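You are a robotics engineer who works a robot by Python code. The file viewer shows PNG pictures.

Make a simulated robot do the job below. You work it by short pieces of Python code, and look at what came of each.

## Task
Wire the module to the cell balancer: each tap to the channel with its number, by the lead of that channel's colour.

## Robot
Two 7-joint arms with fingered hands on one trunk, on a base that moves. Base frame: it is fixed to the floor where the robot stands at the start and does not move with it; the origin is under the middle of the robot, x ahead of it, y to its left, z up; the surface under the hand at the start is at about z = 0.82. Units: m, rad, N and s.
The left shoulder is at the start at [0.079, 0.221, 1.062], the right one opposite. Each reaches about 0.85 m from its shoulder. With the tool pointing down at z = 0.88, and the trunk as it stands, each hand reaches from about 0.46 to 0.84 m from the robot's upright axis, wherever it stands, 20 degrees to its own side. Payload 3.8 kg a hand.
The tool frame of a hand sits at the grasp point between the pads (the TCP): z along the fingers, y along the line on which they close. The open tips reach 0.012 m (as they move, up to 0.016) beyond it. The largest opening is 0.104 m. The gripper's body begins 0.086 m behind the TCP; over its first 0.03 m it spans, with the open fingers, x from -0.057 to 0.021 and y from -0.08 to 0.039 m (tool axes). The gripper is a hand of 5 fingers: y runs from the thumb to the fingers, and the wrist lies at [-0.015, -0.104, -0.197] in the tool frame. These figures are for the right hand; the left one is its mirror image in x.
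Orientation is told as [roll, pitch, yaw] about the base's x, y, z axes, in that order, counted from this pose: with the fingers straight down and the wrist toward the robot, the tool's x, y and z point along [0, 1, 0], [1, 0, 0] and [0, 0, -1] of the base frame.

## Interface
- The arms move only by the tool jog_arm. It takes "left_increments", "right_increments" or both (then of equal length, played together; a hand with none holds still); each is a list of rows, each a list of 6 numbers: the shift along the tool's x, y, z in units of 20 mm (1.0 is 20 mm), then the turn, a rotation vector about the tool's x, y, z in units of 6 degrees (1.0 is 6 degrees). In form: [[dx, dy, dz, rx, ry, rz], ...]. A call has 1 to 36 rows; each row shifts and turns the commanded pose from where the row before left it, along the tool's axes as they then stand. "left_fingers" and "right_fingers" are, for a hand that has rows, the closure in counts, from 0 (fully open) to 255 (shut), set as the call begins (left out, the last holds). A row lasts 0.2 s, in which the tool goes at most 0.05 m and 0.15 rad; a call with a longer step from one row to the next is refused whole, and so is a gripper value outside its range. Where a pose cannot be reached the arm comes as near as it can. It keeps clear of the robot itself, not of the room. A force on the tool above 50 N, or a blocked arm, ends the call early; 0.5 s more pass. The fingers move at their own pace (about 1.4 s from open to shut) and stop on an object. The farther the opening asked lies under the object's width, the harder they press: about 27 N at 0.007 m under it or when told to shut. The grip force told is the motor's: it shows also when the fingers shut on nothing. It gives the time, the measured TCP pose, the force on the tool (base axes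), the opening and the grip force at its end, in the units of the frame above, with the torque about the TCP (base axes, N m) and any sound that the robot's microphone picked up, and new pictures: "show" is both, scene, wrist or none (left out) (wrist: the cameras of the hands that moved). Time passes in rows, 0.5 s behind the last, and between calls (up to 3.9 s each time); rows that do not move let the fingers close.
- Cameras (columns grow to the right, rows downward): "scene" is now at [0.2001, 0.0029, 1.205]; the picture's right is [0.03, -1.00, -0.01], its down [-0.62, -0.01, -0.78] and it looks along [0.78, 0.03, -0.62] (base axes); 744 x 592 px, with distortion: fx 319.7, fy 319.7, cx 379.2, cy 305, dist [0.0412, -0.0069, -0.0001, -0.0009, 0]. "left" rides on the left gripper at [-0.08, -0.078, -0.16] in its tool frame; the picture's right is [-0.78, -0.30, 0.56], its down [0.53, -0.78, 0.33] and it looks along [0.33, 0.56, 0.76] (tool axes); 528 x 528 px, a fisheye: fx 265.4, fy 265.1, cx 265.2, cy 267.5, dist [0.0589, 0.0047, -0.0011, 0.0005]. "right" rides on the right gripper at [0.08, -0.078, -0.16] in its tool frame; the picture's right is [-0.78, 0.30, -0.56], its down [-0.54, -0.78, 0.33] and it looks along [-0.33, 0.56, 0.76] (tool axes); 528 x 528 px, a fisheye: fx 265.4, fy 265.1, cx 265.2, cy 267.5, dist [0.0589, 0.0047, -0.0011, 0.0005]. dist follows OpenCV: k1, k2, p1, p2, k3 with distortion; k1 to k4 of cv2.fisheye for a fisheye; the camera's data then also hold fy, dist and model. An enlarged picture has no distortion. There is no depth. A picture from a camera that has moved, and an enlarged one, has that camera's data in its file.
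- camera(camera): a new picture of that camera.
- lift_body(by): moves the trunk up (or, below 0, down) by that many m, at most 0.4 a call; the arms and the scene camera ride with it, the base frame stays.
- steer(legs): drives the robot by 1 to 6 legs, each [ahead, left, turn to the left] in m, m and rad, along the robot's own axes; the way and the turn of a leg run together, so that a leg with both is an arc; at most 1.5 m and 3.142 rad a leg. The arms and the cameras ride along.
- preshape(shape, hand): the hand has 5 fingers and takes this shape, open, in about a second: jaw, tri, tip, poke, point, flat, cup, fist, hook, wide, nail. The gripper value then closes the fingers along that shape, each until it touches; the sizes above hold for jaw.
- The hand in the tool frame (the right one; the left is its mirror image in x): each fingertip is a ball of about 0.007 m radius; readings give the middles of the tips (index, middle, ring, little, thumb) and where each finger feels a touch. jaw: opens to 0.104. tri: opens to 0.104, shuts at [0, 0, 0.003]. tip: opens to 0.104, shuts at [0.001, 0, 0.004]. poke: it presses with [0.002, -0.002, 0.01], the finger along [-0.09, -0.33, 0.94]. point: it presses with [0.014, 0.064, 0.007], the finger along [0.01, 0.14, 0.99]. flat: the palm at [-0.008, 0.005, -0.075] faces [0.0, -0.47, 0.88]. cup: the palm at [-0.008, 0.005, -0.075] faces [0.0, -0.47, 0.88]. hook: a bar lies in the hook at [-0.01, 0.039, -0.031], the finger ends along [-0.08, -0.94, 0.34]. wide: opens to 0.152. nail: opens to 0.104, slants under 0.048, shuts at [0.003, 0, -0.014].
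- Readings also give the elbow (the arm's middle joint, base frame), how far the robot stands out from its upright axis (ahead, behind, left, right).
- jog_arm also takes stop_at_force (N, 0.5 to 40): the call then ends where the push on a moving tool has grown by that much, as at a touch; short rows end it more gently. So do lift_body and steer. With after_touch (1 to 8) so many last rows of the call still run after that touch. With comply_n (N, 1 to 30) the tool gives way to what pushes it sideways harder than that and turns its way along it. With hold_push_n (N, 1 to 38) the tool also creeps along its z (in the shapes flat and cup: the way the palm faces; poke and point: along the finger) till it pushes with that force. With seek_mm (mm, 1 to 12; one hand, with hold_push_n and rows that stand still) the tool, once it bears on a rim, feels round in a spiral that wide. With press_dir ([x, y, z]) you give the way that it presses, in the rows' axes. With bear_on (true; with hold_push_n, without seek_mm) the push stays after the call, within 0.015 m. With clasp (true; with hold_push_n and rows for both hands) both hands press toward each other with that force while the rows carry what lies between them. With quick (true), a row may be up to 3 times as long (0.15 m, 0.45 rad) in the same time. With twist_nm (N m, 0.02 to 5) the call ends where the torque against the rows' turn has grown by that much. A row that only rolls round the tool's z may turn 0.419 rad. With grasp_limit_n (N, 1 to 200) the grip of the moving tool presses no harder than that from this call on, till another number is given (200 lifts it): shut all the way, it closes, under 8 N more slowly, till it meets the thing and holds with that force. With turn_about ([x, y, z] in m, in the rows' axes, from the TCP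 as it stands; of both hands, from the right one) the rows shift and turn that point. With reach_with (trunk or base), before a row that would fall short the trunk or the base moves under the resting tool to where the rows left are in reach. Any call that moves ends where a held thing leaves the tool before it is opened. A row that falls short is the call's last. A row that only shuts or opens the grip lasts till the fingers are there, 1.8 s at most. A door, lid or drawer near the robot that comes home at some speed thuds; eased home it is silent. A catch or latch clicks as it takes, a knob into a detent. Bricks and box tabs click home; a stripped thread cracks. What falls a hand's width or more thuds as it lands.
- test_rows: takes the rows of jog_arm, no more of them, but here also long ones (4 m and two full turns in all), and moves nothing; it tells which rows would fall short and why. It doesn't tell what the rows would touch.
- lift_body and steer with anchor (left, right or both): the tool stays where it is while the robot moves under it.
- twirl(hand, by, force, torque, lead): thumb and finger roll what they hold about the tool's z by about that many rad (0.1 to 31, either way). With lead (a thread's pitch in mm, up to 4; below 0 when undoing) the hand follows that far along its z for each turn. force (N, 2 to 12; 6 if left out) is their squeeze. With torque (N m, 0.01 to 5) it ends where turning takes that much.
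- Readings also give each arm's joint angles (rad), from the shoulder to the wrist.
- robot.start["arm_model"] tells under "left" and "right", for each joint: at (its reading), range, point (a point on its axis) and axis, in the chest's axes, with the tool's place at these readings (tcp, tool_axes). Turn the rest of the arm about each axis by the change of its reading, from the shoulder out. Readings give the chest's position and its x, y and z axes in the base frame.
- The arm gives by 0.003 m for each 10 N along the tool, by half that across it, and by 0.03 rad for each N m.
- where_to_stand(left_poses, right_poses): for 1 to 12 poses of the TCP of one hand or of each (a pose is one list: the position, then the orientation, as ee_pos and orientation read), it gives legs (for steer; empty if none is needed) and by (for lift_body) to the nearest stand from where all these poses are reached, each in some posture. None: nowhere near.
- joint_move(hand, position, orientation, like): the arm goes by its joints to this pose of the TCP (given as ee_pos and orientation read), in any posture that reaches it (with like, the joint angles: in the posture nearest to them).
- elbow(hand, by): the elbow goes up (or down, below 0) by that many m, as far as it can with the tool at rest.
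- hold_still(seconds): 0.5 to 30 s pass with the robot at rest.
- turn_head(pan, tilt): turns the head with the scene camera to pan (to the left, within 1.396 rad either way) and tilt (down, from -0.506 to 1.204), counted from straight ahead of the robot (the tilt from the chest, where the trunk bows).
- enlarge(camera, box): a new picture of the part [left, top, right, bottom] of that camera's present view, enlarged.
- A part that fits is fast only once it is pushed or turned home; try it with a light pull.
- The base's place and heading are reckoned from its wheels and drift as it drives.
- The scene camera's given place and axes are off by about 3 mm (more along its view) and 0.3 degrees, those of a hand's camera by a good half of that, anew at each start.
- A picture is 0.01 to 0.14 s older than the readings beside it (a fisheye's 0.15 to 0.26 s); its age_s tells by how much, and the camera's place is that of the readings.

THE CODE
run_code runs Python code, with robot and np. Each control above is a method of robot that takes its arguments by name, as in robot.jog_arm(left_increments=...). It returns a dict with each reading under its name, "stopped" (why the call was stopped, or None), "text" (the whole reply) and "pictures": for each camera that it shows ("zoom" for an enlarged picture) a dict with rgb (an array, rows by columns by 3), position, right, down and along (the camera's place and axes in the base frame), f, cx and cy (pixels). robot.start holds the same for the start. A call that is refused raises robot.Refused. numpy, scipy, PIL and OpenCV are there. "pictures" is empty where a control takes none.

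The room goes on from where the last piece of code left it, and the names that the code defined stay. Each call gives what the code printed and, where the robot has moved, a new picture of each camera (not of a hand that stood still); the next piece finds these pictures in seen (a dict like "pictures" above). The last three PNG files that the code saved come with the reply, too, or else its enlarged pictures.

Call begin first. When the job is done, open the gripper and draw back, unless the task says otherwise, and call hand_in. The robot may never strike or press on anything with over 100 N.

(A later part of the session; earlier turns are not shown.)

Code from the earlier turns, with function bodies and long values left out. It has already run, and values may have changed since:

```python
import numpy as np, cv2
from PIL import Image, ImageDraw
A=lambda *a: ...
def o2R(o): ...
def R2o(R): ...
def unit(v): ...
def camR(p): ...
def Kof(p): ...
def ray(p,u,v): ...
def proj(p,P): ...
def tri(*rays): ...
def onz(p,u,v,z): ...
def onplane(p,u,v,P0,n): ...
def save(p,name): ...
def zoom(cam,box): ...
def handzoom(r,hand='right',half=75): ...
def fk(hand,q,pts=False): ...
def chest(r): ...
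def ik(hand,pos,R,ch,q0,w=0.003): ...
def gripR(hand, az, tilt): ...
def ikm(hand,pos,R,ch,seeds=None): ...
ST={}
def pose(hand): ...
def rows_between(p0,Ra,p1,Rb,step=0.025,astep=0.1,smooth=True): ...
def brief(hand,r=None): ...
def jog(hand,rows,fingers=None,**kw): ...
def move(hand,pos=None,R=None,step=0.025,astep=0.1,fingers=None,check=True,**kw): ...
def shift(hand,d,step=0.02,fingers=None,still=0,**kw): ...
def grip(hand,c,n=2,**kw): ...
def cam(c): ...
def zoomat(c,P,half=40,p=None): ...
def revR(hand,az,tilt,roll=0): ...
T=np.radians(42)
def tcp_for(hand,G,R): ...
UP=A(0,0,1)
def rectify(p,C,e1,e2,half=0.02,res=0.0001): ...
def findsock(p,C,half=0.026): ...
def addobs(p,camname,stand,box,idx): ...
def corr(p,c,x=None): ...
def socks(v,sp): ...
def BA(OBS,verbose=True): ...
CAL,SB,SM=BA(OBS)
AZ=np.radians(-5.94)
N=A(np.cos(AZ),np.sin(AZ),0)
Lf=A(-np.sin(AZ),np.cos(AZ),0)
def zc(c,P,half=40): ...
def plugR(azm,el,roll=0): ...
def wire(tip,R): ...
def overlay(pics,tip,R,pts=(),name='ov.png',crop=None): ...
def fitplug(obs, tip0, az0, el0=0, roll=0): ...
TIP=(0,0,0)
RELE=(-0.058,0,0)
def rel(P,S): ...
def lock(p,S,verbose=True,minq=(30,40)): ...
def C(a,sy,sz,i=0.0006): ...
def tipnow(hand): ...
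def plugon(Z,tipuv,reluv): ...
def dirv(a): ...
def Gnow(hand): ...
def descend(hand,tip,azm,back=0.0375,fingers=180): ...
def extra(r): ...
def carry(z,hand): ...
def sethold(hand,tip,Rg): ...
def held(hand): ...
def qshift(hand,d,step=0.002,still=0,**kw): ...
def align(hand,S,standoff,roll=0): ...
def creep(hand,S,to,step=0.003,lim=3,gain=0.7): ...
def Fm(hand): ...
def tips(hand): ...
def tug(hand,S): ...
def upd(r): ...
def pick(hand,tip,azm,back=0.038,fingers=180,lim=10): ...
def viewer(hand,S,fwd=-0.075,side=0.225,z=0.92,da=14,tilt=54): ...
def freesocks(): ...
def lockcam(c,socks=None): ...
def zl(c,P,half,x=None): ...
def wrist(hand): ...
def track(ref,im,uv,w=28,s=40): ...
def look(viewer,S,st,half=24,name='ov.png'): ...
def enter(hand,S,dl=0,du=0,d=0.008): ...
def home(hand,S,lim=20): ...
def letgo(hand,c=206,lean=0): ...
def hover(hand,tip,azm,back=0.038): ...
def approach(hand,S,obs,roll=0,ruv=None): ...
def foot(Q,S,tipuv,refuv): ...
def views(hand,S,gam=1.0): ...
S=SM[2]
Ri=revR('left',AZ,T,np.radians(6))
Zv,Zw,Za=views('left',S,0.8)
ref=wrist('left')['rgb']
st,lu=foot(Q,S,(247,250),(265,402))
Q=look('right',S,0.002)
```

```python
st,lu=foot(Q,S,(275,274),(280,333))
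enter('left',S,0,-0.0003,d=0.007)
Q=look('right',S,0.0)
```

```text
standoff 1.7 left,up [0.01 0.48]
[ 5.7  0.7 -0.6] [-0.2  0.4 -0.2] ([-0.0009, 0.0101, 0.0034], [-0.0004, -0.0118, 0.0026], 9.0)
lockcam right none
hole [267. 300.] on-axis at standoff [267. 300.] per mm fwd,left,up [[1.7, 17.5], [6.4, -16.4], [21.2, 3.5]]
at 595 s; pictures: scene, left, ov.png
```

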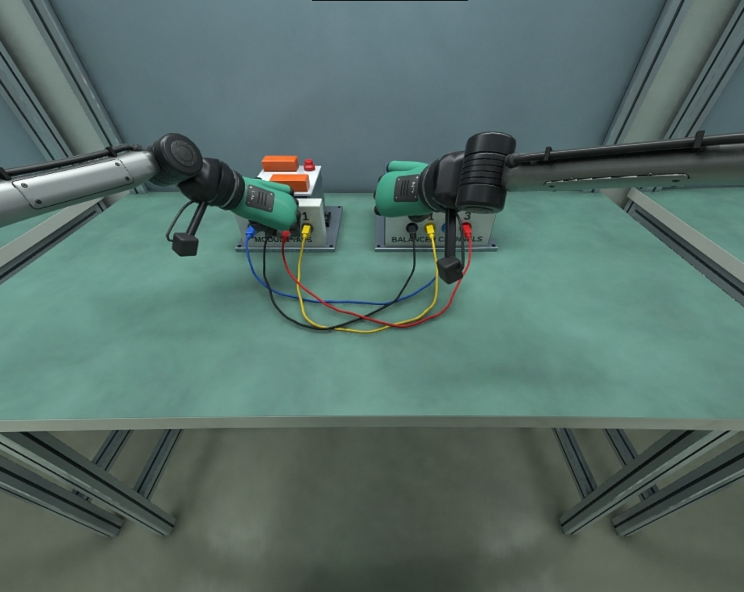

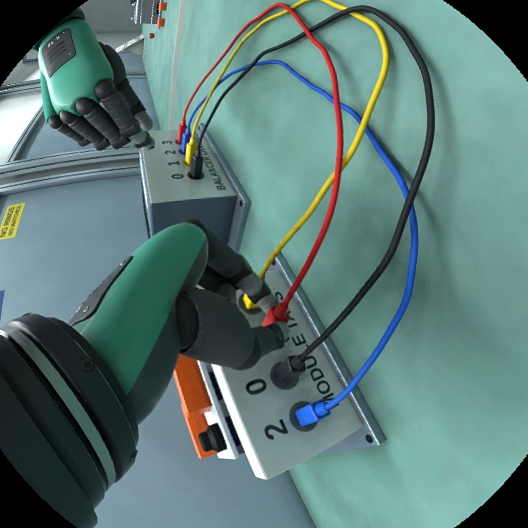

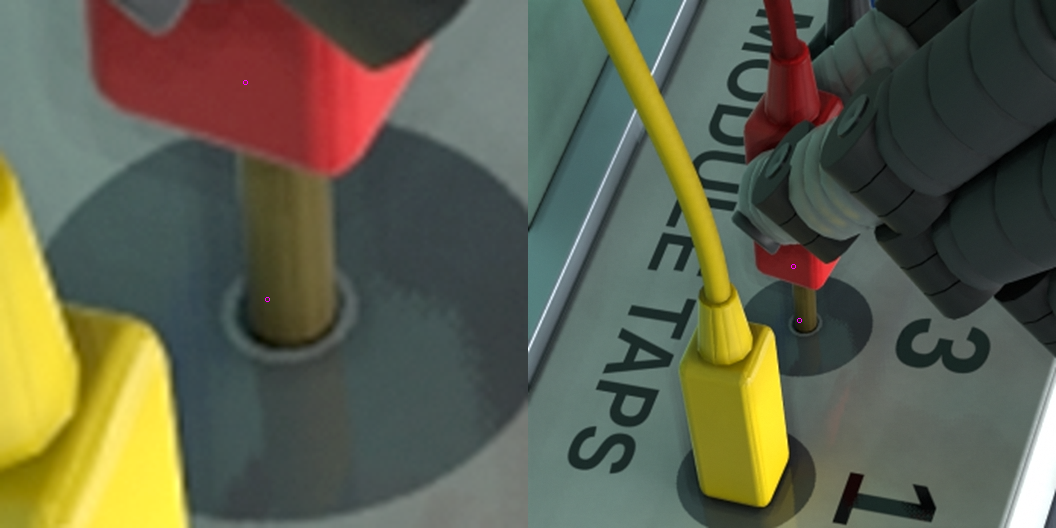

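```python
ok=home('left',S,lim=18); print(ok,ST.get('left_touch'))
if ok: tug('left',S)
Zv=zc('right',S-N*0.02,30); Za=zc('scene',S-N*0.03,25); Zw=zc('left',pose('left')[0],60)
overlay([Zv,Zw,Za],None,None,name='a.png')
```

```text
[ 9.2  0.4 -0.7] [-2.9 -0.8 -0. ] ([-0.0009, 0.0101, 0.0034], [-0.0006, -0.0106, 0.0032], 18.0) [0, 4]
[14.5 -0.3  1.9] [-4.4 -0.8 -0.5] ([-0.0009, 0.0101, 0.0034], [-0.0008, -0.0115, 0.0034], 18.1) [0, 4]
[14.3 -0.5  0.6] [-6.1 -0.7 -0.4] ([-0.0009, 0.0101, 0.0034], [-0.0008, -0.0115, 0.0034], 18.5) [0, 4]
[14.9 -1.5 -0.5] [-8.2 -0.2 -0.9] ([-0.0009, 0.0101, 0.0034], [-0.0024, -0.012, 0.003], 18.3) [0, 4]
[16.7  0.5  1.1] [-11.2  -0.6  -0.3] ([-0.0009, 0.0101, 0.0034], [-0.0024, -0.012, 0.003], 17.9) [0, 4]
  >> heard: snap
[20.3 -0.5  0.7] [-8.5 -0.1 -0.3] ([-0.0009, 0.0101, 0.0034], [-0.0008, -0.0113, 0.0032], 18.4) [0, 4]
[20.9 -1.2 -0.9] [-10.4   0.6  -0.2] ([-0.0008, 0.009, 0.0037], [-0.0008, -0.0113, 0.0032], 17.8) [0, 4]
True [[-0.0012, 0.0057, 0.0037], None, None, None, [-0.0014, -0.0066, 0.0027]]
pull [18.1  0.5  0.2] [ 2.9 -0.3 -2.1]
reseat [19.7 -0.   1.6] [-2.8 -0.2 -1.4]
at 614 s; pictures: scene, left, a.png
```

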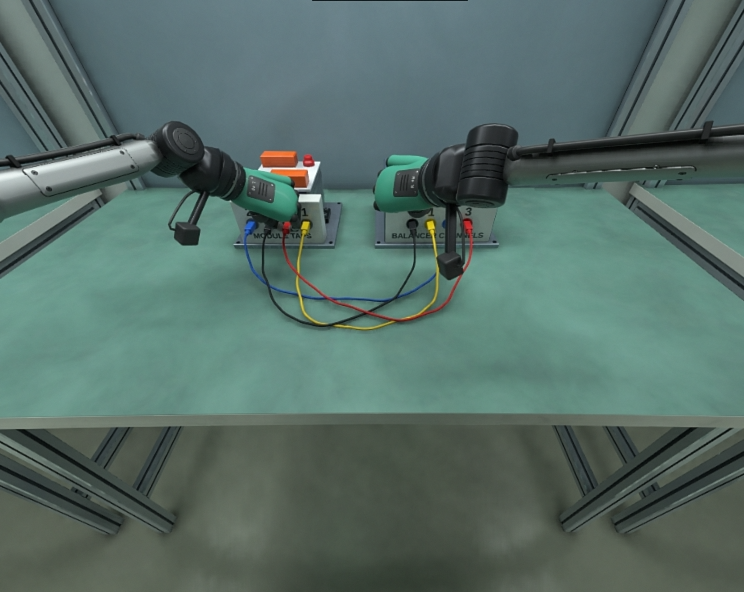

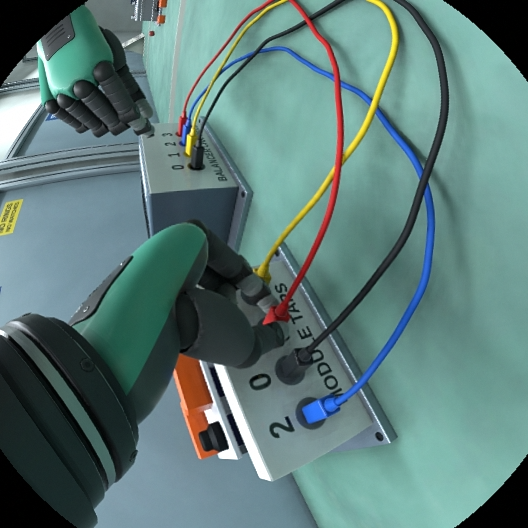

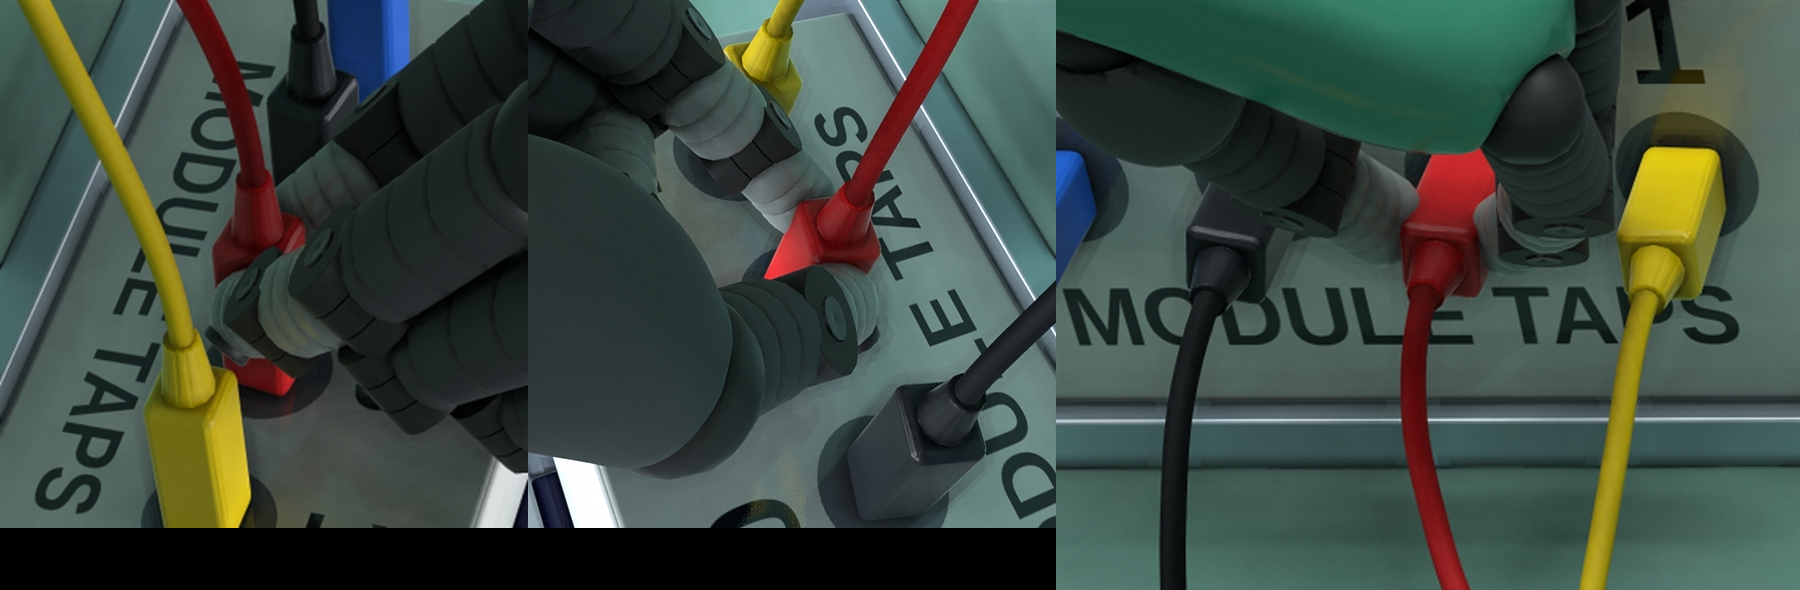

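```python
letgo('left',212,-0.1)
move('left',[0.78,0.10,1.0],revR('left',AZ,T))
move('right',[0.76,-0.30,1.0],revR('right',AZ,T))
upd(robot.hold_still(seconds=3))
def allov(pics,name):
    ims=[]
    for p in pics:
        im=Image.fromarray((255*(p['rgb']/255.)**0.8).astype(np.uint8)); dr=ImageDraw.Draw(im)
        for Sx in list(SB)+list(SM):
            for a,b in wire(Sx+N*0.018,plugR(AZ,0))[:12]:
                if (a-p['position'])@p['along']>0.05: dr.line([tuple(proj(p,a)),tuple(proj(p,b))],fill=(255,255,255))
        ims.append(im)
    W=sum(i.width for i in ims); H=max(i.height for i in ims); o=Image.new('RGB',(W,H)); x=0
    for i in ims: o.paste(i,(x,0)); x+=i.width
    o.save(name)
Za=zc('scene',SM.mean(0)-N*0.015,34); Zb=zc('scene',SB.mean(0)-N*0.015,34)
allov([Za,Zb],'a.png')
Zr=zc('right',SM.mean(0)-N*0.015,28); Zl=zc('left',SB.mean(0)-N*0.015,28)
overlay([Zr,Zl],None,None,name='b.png')
```

```text
open 0.0186 ([0.0001, 0.0141, 0.0038], [0.0002, -0.0174, 0.0028], 0.1) [-0.6  0.7  0.3] [[-0.0034, 0.03, -0.0085], None, None, None, None]
[1.0, 0.4, 0.2] None
  moved left [0.7803 0.0995 1.0011] err mm [ 0.3 -0.5  1.1] deg [ 0.2 -0.1 -0.1] F [0.1, 0.5, 0.8] 
  moved right [ 0.7585 -0.3009  1.0004] err mm [-1.5 -0.9  0.4] deg [-0.2 -0.  -0.1] F [-0.7, -0.8, -0.1]
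at 627 s; pictures: scene, right, left, a.png, b.png
```

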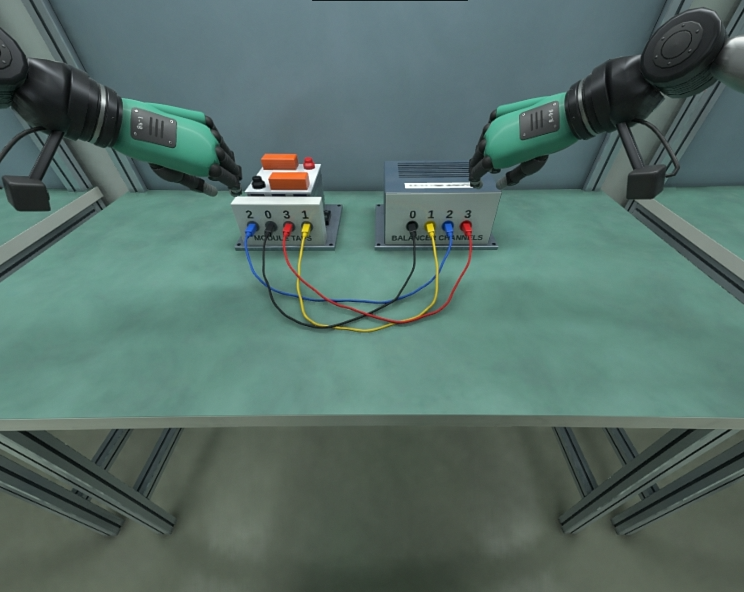

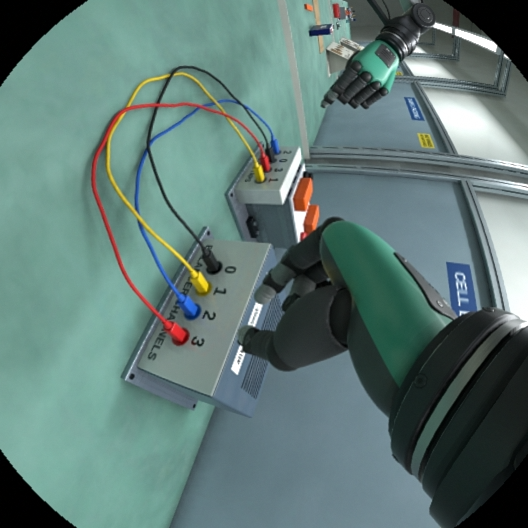

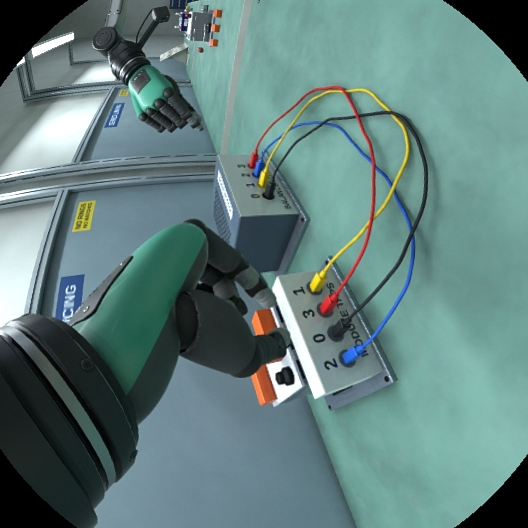

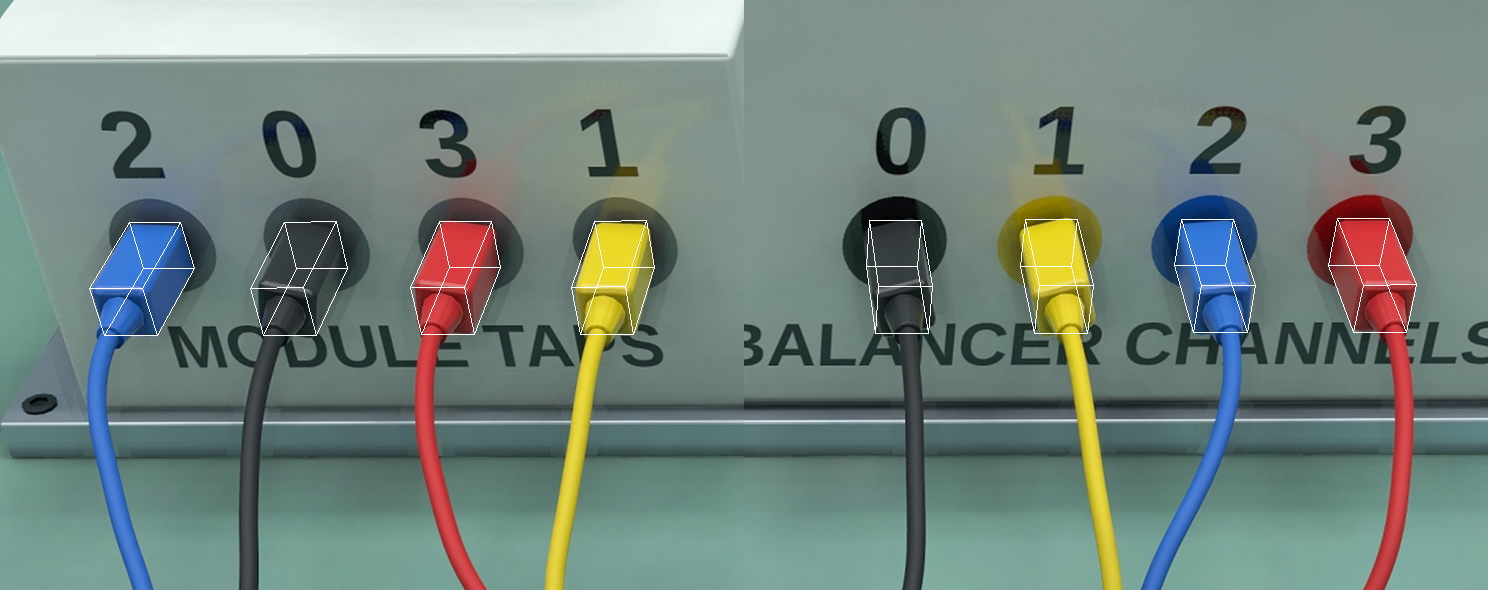

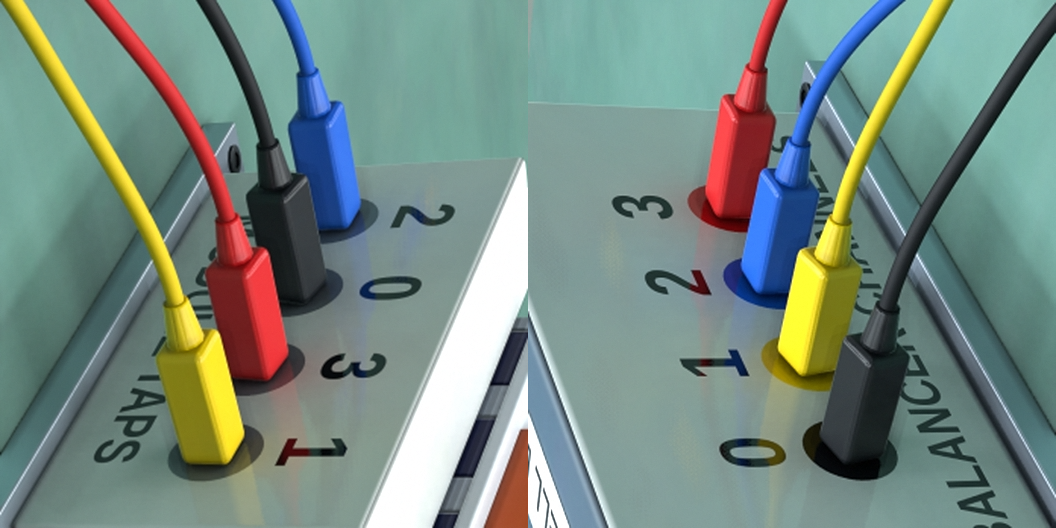

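```python
move('left',[0.68,0.20,1.05],fingers=0)
move('right',[0.63,-0.38,1.05],fingers=0)
r=upd(robot.hold_still(seconds=4)); extra(r); brief('left'); brief('right')
Zf=zoom('scene',[215,140,515,360])
```

```text
moved left [0.6781 0.1995 1.0521] err mm [-1.9 -0.5  2.1] deg [-0.1  0.  -0.1] F [0.0, -0.8, -0.2] 
  moved right [ 0.6308 -0.3794  1.0494] err mm [ 0.8  0.6 -0.6] deg [-0.  -0.1 -0.1] F [-0.5, 0.3, -0.9] 
left pos [0.6777, 0.1996, 1.0519] o [0.732, 0.005, -1.674] F [0.1, -0.8, 0.0] T [0.01, -0.03, -0.02] open 0.0971 grip 0.0 stop None
right pos [0.631, -0.3795, 1.0492] o [-0.733, 0.001, 1.464] F [0.3, -0.1, -0.1] T [-0.06, -0.02, 0.01] open 0.0962 grip 0.1 stop None
at 636 s; pictures: scene, right, left, 1223_zoom.png
```

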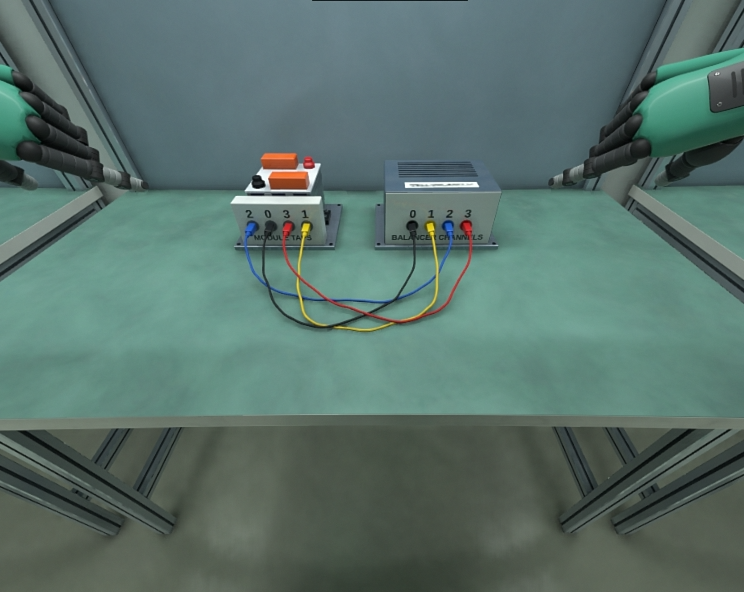

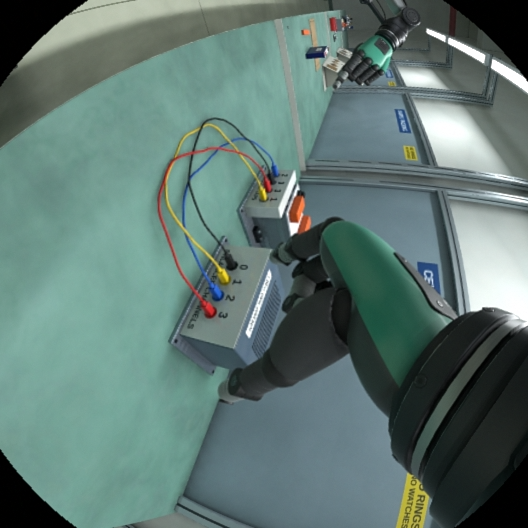

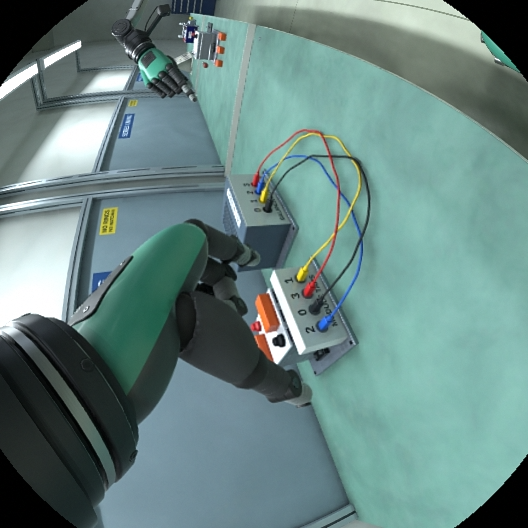

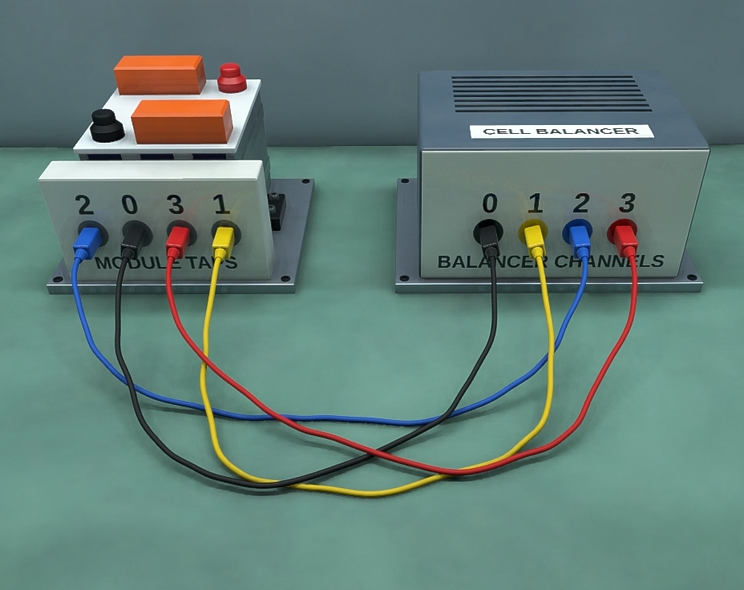

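Request:
hand_in()

```text
Handed in.
```

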